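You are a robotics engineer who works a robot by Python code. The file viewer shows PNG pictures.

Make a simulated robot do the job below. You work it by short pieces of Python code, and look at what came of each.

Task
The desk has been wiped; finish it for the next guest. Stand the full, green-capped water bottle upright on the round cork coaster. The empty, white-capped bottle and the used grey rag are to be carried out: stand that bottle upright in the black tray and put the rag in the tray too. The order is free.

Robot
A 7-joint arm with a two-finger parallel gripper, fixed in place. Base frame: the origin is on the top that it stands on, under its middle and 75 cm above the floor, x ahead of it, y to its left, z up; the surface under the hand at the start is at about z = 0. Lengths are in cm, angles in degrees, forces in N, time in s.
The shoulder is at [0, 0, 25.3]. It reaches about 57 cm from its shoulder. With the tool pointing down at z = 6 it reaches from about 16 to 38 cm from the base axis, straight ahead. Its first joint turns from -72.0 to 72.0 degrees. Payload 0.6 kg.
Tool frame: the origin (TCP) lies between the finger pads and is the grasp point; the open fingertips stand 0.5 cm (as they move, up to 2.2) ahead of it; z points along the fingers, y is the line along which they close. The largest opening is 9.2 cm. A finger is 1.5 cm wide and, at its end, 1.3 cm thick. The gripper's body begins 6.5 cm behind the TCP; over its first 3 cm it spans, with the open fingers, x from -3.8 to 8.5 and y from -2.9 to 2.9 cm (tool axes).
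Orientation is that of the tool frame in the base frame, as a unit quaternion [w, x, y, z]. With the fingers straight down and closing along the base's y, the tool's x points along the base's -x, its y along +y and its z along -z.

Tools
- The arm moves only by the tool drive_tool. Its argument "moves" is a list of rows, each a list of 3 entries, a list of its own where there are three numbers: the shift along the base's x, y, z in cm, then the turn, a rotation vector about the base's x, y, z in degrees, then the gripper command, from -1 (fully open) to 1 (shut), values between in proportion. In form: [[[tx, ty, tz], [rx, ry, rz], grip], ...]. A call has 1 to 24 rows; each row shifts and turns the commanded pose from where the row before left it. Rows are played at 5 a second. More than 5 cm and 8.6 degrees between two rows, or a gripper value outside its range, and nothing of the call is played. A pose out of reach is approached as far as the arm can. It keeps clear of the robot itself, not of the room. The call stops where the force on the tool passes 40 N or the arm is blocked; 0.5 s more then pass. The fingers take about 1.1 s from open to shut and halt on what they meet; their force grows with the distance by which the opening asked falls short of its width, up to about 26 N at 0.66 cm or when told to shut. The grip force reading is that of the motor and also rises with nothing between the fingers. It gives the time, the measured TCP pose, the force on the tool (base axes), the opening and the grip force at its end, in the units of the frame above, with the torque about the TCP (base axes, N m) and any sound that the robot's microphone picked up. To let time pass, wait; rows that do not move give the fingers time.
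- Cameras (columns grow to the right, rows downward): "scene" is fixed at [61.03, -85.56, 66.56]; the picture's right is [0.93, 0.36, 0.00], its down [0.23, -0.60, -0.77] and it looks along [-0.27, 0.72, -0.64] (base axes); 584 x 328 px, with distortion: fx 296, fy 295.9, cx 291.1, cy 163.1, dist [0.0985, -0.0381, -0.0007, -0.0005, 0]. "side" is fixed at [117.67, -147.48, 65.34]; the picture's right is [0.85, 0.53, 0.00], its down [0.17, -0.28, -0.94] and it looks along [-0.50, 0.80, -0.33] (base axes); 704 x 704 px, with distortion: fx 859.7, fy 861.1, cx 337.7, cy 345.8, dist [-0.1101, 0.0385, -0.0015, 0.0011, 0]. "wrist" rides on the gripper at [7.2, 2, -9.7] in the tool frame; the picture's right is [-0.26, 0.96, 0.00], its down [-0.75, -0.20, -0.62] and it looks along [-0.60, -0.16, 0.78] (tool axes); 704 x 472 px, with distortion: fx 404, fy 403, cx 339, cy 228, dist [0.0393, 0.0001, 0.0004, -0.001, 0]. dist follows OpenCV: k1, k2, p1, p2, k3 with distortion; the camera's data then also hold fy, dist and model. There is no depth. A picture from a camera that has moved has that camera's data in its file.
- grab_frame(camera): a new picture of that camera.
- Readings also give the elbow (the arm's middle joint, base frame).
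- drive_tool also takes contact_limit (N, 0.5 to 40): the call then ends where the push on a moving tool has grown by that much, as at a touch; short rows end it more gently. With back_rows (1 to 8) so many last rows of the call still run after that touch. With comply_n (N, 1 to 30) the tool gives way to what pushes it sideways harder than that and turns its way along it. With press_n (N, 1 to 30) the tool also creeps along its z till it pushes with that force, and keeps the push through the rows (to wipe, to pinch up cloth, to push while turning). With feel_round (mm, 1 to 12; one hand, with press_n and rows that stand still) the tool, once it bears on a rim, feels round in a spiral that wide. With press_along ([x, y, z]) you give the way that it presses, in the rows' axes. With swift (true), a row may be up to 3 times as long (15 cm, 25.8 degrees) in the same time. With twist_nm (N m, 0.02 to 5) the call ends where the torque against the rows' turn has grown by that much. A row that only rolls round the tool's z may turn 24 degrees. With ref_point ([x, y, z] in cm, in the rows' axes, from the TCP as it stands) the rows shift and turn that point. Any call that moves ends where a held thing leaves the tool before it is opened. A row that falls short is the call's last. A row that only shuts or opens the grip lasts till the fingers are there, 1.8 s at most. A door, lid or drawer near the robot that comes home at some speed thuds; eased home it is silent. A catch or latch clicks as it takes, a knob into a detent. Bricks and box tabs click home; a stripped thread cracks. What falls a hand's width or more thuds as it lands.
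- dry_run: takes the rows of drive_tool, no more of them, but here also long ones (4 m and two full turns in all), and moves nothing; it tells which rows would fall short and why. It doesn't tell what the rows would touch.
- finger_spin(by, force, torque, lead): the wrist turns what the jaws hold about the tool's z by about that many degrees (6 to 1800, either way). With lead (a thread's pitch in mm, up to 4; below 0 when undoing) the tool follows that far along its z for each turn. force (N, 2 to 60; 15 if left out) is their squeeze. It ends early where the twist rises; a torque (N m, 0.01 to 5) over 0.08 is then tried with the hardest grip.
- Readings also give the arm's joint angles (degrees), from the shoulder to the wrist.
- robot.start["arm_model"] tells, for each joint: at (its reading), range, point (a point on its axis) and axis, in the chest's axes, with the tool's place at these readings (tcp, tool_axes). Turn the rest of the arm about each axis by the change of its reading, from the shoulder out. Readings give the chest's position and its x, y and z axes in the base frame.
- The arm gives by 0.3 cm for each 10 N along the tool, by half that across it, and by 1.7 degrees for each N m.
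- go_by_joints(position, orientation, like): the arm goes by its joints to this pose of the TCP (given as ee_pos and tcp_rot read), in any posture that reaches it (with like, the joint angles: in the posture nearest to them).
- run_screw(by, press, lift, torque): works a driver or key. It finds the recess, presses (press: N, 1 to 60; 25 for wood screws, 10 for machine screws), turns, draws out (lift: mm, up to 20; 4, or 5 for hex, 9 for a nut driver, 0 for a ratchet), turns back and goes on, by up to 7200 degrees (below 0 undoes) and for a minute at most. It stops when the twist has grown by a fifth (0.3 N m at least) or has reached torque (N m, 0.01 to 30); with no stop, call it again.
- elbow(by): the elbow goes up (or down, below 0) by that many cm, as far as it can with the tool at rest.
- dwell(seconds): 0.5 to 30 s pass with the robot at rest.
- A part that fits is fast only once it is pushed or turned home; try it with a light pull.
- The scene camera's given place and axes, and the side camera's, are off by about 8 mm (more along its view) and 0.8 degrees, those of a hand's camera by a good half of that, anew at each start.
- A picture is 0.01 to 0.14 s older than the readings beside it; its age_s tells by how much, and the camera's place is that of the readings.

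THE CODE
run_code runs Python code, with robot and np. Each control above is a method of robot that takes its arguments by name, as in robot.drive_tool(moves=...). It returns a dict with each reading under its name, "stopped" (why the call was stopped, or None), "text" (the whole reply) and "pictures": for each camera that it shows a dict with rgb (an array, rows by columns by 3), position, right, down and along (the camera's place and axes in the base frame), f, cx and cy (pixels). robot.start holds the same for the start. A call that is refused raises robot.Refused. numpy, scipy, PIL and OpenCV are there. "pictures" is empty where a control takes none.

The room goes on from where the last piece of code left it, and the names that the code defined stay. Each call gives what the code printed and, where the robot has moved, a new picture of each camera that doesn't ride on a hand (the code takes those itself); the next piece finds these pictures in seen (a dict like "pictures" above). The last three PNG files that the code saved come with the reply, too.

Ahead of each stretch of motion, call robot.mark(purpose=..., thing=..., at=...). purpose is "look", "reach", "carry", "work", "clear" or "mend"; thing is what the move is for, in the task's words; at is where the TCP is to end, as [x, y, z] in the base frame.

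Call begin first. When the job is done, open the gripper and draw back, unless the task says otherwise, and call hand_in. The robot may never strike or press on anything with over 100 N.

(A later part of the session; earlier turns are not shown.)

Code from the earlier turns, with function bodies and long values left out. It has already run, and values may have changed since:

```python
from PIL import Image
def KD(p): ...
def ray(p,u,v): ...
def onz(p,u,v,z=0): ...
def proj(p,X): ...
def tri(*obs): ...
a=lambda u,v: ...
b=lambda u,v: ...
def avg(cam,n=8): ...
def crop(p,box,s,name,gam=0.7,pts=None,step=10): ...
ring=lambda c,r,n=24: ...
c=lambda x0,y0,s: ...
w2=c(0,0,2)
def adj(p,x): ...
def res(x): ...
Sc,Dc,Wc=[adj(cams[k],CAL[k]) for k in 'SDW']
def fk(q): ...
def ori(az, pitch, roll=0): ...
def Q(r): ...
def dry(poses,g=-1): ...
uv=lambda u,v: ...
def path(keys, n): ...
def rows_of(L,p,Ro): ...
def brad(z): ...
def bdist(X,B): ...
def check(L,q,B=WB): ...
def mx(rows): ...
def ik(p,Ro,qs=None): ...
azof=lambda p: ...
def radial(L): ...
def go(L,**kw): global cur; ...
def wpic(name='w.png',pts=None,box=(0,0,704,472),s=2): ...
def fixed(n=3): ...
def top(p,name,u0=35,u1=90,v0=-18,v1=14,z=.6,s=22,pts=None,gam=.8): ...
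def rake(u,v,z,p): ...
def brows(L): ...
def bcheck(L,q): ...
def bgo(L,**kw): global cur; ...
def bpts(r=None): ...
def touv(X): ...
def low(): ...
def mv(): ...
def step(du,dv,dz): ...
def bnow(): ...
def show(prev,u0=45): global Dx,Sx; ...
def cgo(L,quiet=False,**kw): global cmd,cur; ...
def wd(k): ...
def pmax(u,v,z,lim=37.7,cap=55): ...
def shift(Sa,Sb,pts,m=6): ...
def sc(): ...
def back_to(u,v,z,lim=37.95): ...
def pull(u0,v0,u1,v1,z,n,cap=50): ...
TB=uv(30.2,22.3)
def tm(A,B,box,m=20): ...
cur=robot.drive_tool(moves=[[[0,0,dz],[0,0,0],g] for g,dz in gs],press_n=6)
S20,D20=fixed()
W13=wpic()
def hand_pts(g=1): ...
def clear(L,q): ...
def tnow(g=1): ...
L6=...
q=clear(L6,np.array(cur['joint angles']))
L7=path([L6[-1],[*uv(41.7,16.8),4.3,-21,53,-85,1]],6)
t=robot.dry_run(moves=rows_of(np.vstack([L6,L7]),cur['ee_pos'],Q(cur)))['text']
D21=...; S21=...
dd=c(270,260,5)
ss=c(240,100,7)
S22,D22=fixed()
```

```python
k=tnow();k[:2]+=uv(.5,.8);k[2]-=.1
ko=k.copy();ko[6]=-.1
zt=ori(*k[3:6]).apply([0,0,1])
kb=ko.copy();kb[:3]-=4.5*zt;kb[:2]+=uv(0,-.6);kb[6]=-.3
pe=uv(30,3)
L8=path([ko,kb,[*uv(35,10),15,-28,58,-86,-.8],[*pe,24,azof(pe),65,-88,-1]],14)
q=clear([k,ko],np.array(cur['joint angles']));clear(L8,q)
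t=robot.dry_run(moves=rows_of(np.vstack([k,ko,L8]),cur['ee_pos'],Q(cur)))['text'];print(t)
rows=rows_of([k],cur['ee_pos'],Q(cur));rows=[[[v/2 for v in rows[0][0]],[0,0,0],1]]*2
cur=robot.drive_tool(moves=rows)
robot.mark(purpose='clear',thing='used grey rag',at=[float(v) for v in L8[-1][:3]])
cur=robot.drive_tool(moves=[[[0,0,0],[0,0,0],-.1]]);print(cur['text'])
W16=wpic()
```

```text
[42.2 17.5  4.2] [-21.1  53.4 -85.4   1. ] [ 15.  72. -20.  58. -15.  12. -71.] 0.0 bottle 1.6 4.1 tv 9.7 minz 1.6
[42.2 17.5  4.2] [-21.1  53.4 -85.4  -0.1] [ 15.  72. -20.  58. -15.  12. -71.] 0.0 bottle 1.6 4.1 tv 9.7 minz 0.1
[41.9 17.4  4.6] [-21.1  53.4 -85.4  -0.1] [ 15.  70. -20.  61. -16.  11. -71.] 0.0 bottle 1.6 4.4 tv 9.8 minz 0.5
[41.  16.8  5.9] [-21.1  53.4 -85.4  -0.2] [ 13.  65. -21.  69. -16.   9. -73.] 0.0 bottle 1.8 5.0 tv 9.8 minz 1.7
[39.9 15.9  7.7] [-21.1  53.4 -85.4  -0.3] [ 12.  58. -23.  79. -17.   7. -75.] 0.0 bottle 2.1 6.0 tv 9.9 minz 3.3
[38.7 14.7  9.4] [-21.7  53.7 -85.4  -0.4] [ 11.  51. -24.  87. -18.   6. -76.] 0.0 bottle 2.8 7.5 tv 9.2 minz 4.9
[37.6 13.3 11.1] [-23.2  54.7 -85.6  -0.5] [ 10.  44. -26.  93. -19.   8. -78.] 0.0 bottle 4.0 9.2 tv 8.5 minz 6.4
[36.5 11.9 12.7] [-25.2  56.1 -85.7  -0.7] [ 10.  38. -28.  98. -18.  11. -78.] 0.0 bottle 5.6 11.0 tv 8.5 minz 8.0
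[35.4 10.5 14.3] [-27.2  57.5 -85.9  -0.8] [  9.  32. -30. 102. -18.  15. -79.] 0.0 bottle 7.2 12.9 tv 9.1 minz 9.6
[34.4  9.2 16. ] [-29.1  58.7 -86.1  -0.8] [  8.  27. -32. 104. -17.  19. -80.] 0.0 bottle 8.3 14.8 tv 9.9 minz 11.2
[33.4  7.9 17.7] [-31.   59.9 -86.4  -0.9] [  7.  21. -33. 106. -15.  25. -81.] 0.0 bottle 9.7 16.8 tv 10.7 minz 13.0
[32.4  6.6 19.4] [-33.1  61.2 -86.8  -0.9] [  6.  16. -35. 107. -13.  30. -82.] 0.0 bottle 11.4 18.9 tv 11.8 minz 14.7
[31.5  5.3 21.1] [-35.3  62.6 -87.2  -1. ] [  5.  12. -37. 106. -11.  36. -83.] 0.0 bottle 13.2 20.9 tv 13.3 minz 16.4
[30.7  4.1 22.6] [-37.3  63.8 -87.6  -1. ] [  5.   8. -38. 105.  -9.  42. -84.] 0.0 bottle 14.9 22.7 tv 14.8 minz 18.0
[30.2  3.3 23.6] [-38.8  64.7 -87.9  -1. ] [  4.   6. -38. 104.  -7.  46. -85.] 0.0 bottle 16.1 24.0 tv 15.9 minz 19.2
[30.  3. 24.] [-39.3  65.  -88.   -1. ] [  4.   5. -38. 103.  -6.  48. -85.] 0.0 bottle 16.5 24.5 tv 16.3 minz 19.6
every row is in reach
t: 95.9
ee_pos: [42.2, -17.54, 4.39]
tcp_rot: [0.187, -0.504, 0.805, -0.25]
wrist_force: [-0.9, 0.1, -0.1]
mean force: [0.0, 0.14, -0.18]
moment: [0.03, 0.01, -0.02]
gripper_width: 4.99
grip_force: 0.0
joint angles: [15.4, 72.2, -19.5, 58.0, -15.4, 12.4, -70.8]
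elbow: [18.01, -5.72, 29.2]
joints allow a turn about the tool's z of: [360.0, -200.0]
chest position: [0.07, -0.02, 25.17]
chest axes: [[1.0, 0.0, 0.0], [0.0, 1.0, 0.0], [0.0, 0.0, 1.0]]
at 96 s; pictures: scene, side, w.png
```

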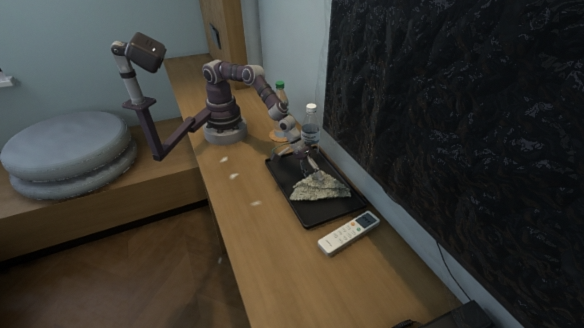

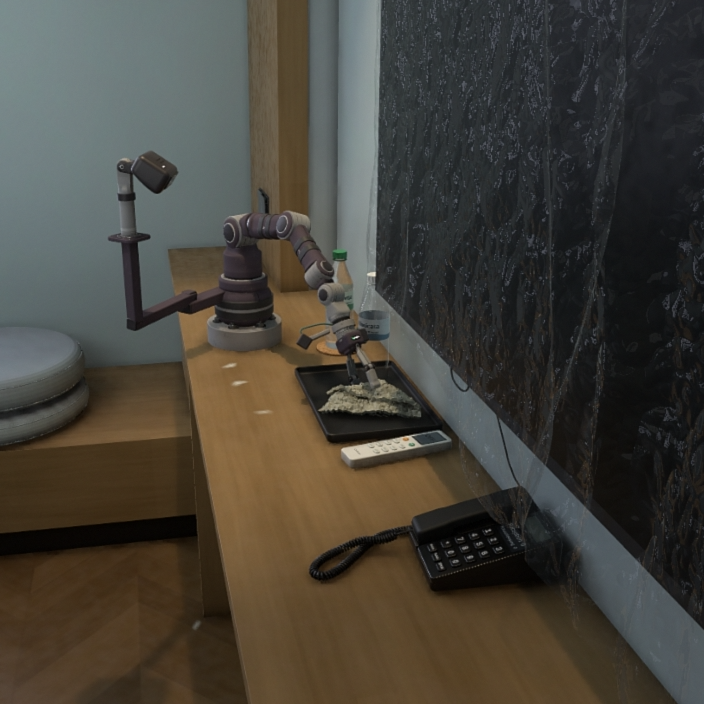

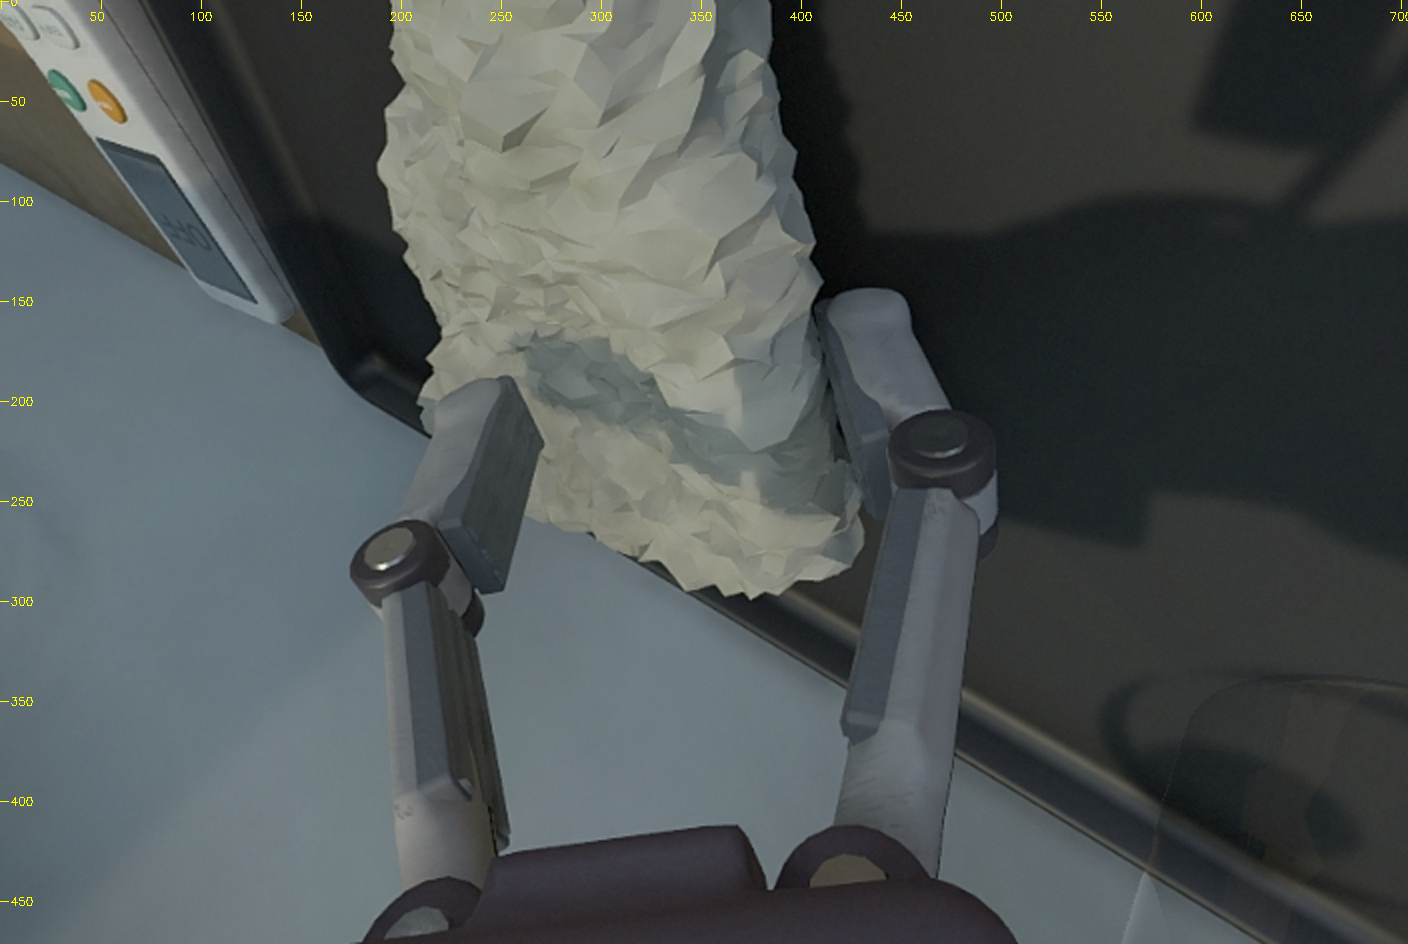

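```python
go(L8)
S23,D23=fixed(4)
crop(D23,(270,235,470,475),5,'b.png',pts=proj(D23,np.vstack([ring(np.r_[TB,.4],3.1),ring(np.r_[TB,22],1.55,10)])))
Image.fromarray(np.hstack([top(Sc,None,2,72,0,32,s=17),top(S23,None,2,72,0,32,s=17)])).save('a.png')
W17=wpic()
```

```text
t: 99.3
ee_pos: [23.46, -19.04, 23.84]
tcp_rot: [0.096, -0.402, 0.889, -0.195]
wrist_force: [-0.4, -0.1, 0.2]
moment: [-0.02, -0.03, -0.02]
gripper_width: 9.09
grip_force: 0.0
joint angles: [4.6, 4.9, -37.7, 103.8, -5.8, 47.0, -85.1]
elbow: [3.5, -1.85, 44.0]
joints allow a turn about the tool's z of: [260.0, -90.0]
chest position: [0.07, -0.02, 25.17]
chest axes: [[1.0, 0.0, 0.0], [0.0, 1.0, 0.0], [0.0, 0.0, 1.0]]
at 99 s; pictures: scene, side, b.png, a.png, w.png
```

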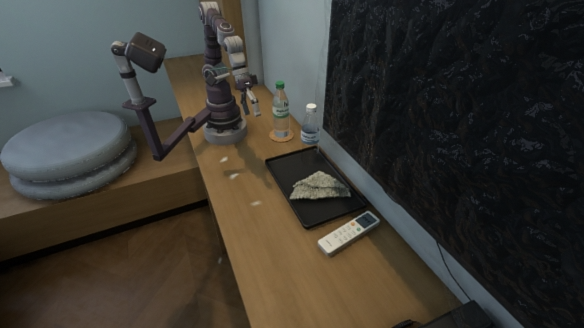

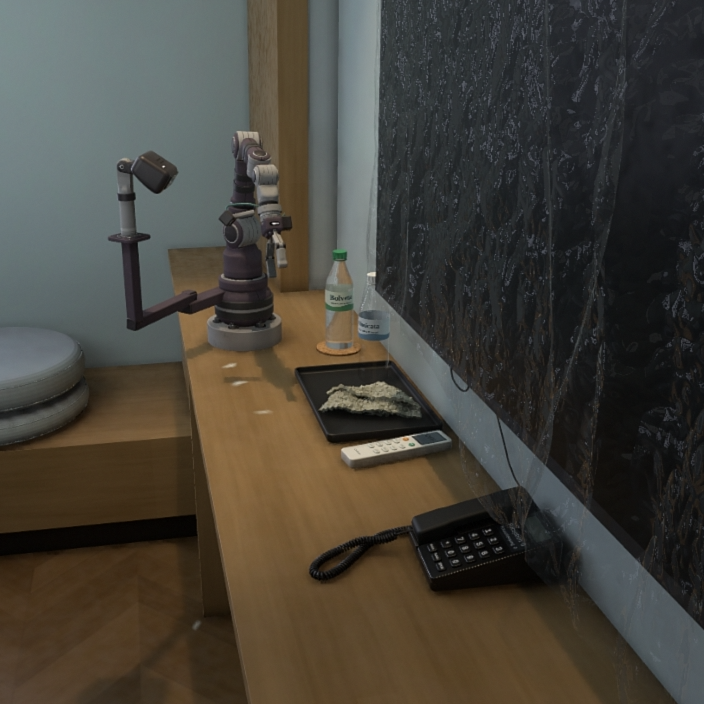

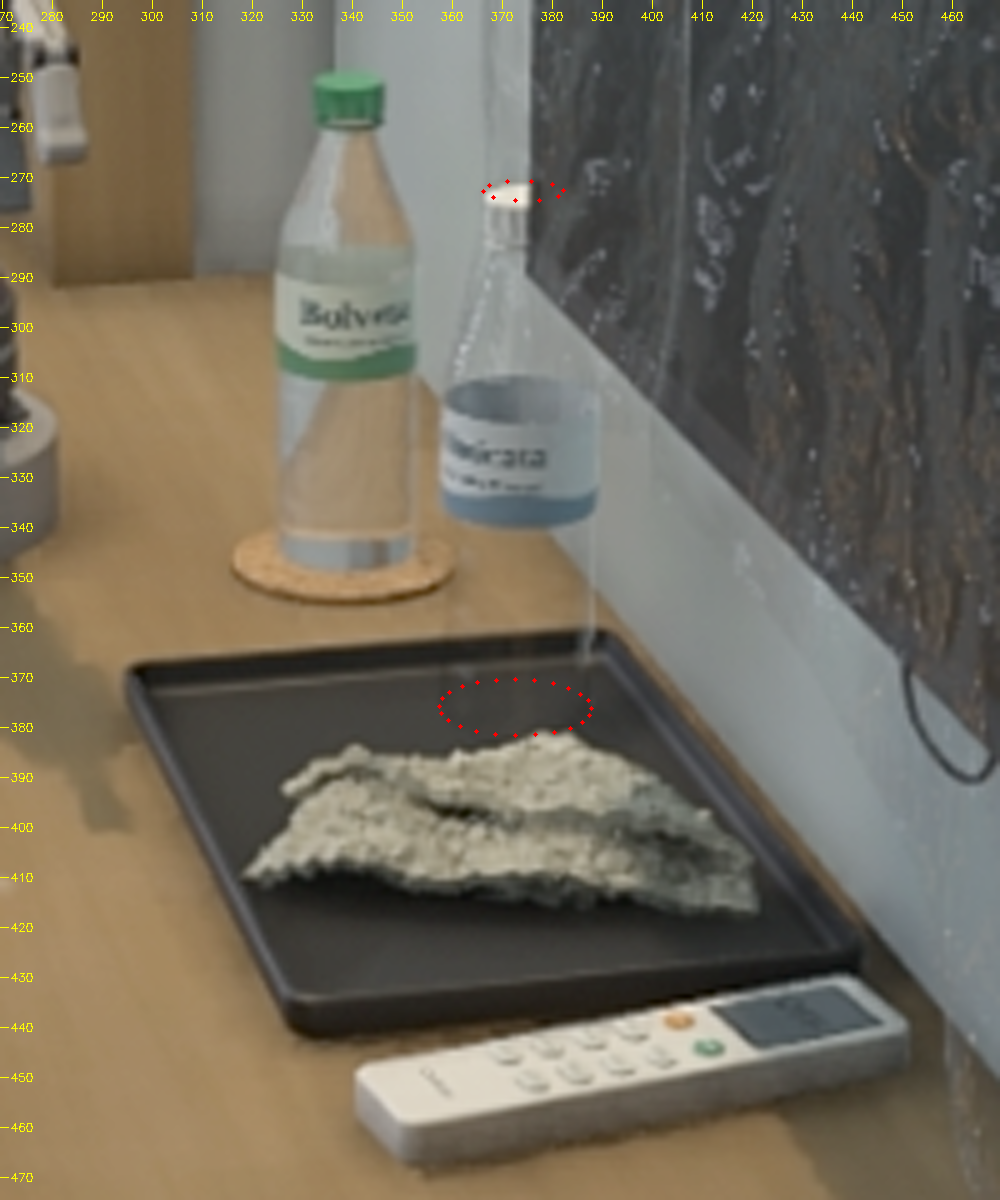

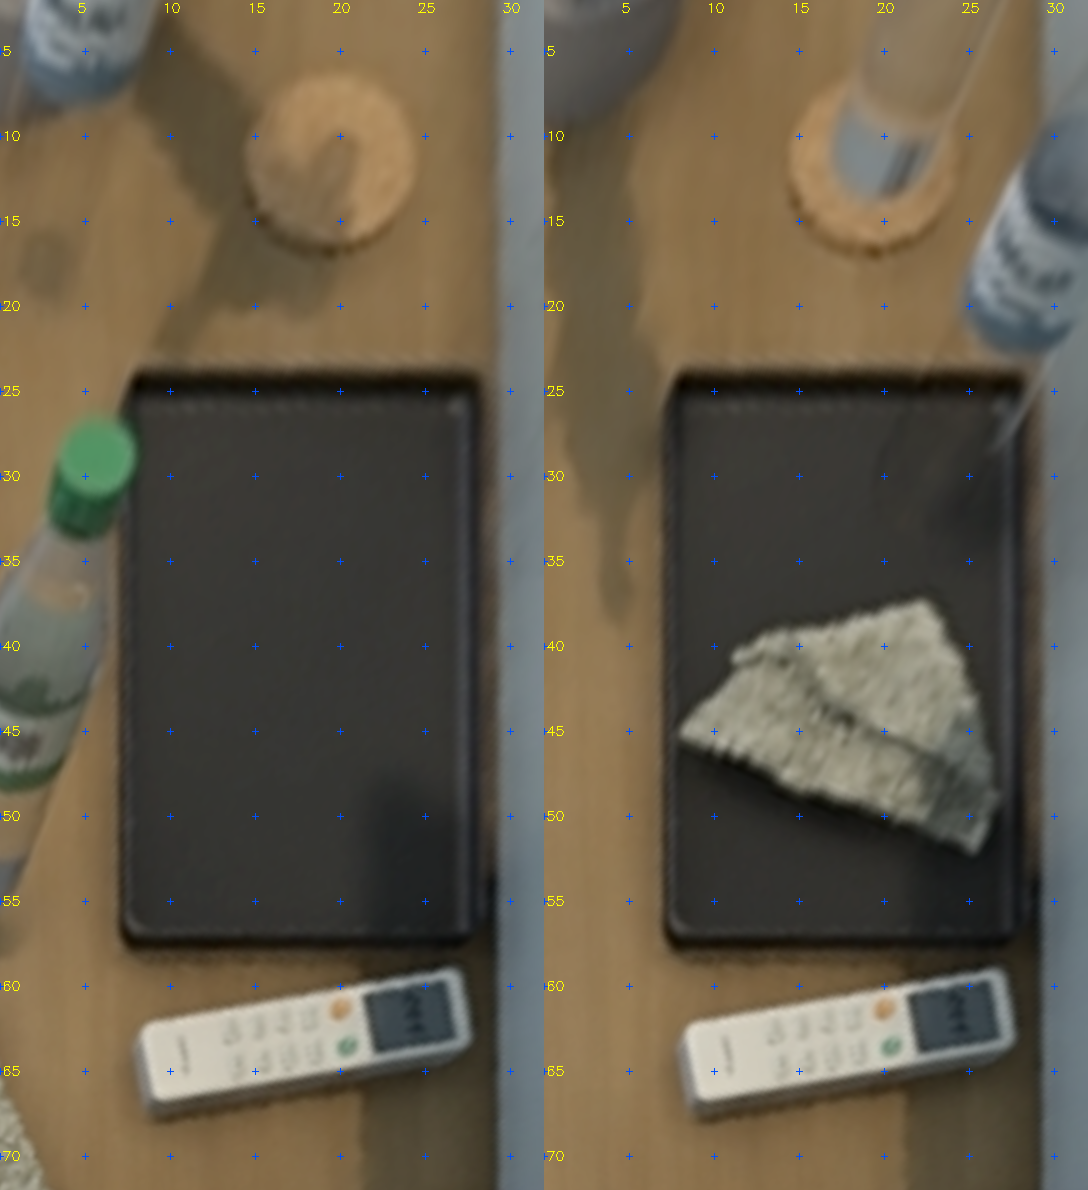

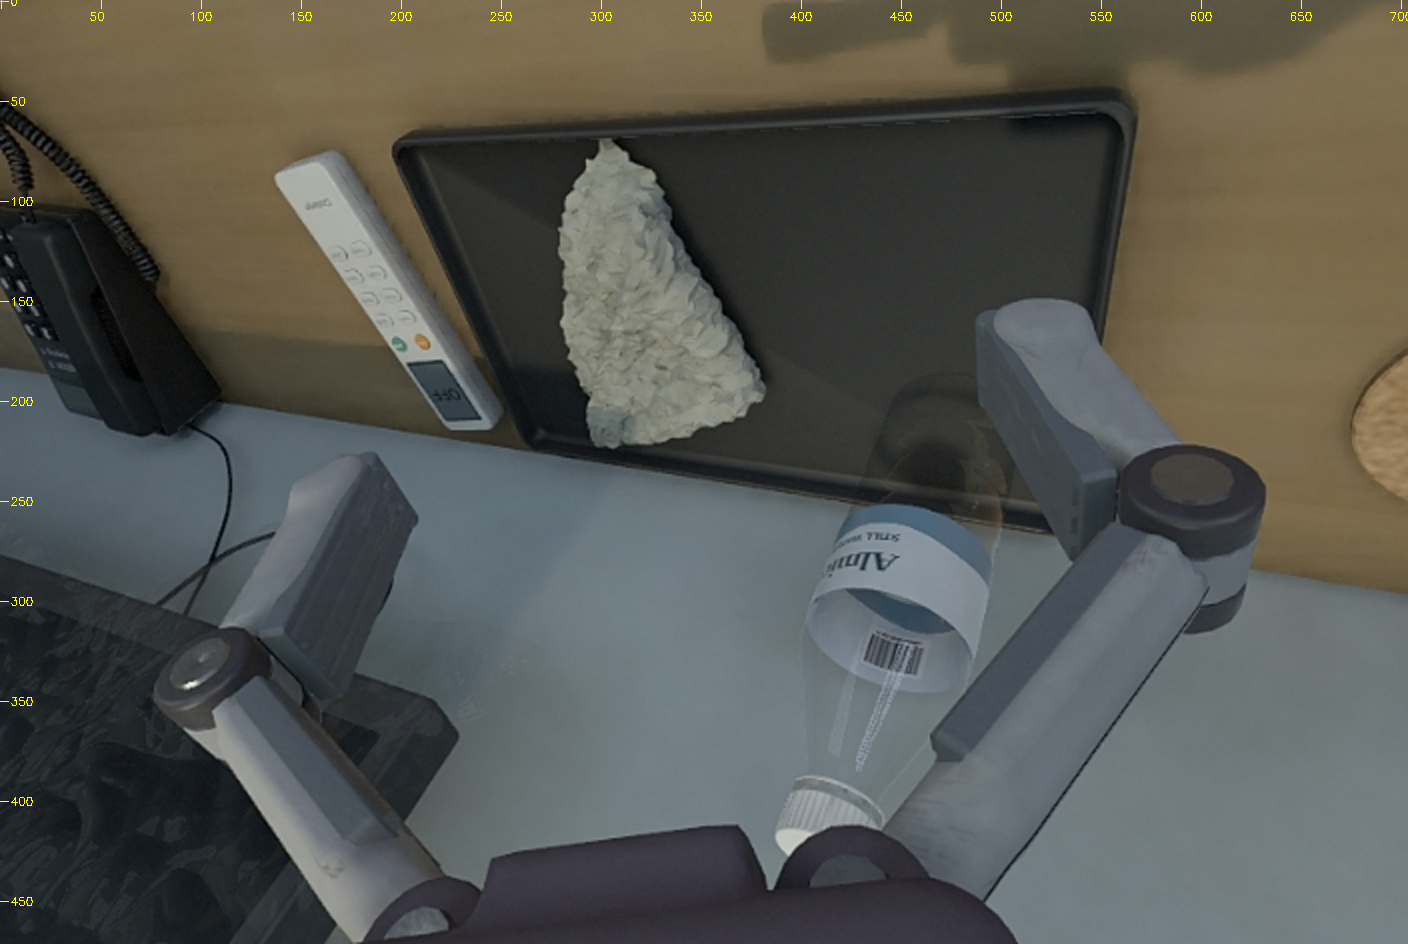

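Request:
hand_in()

```text
Handed in.
```

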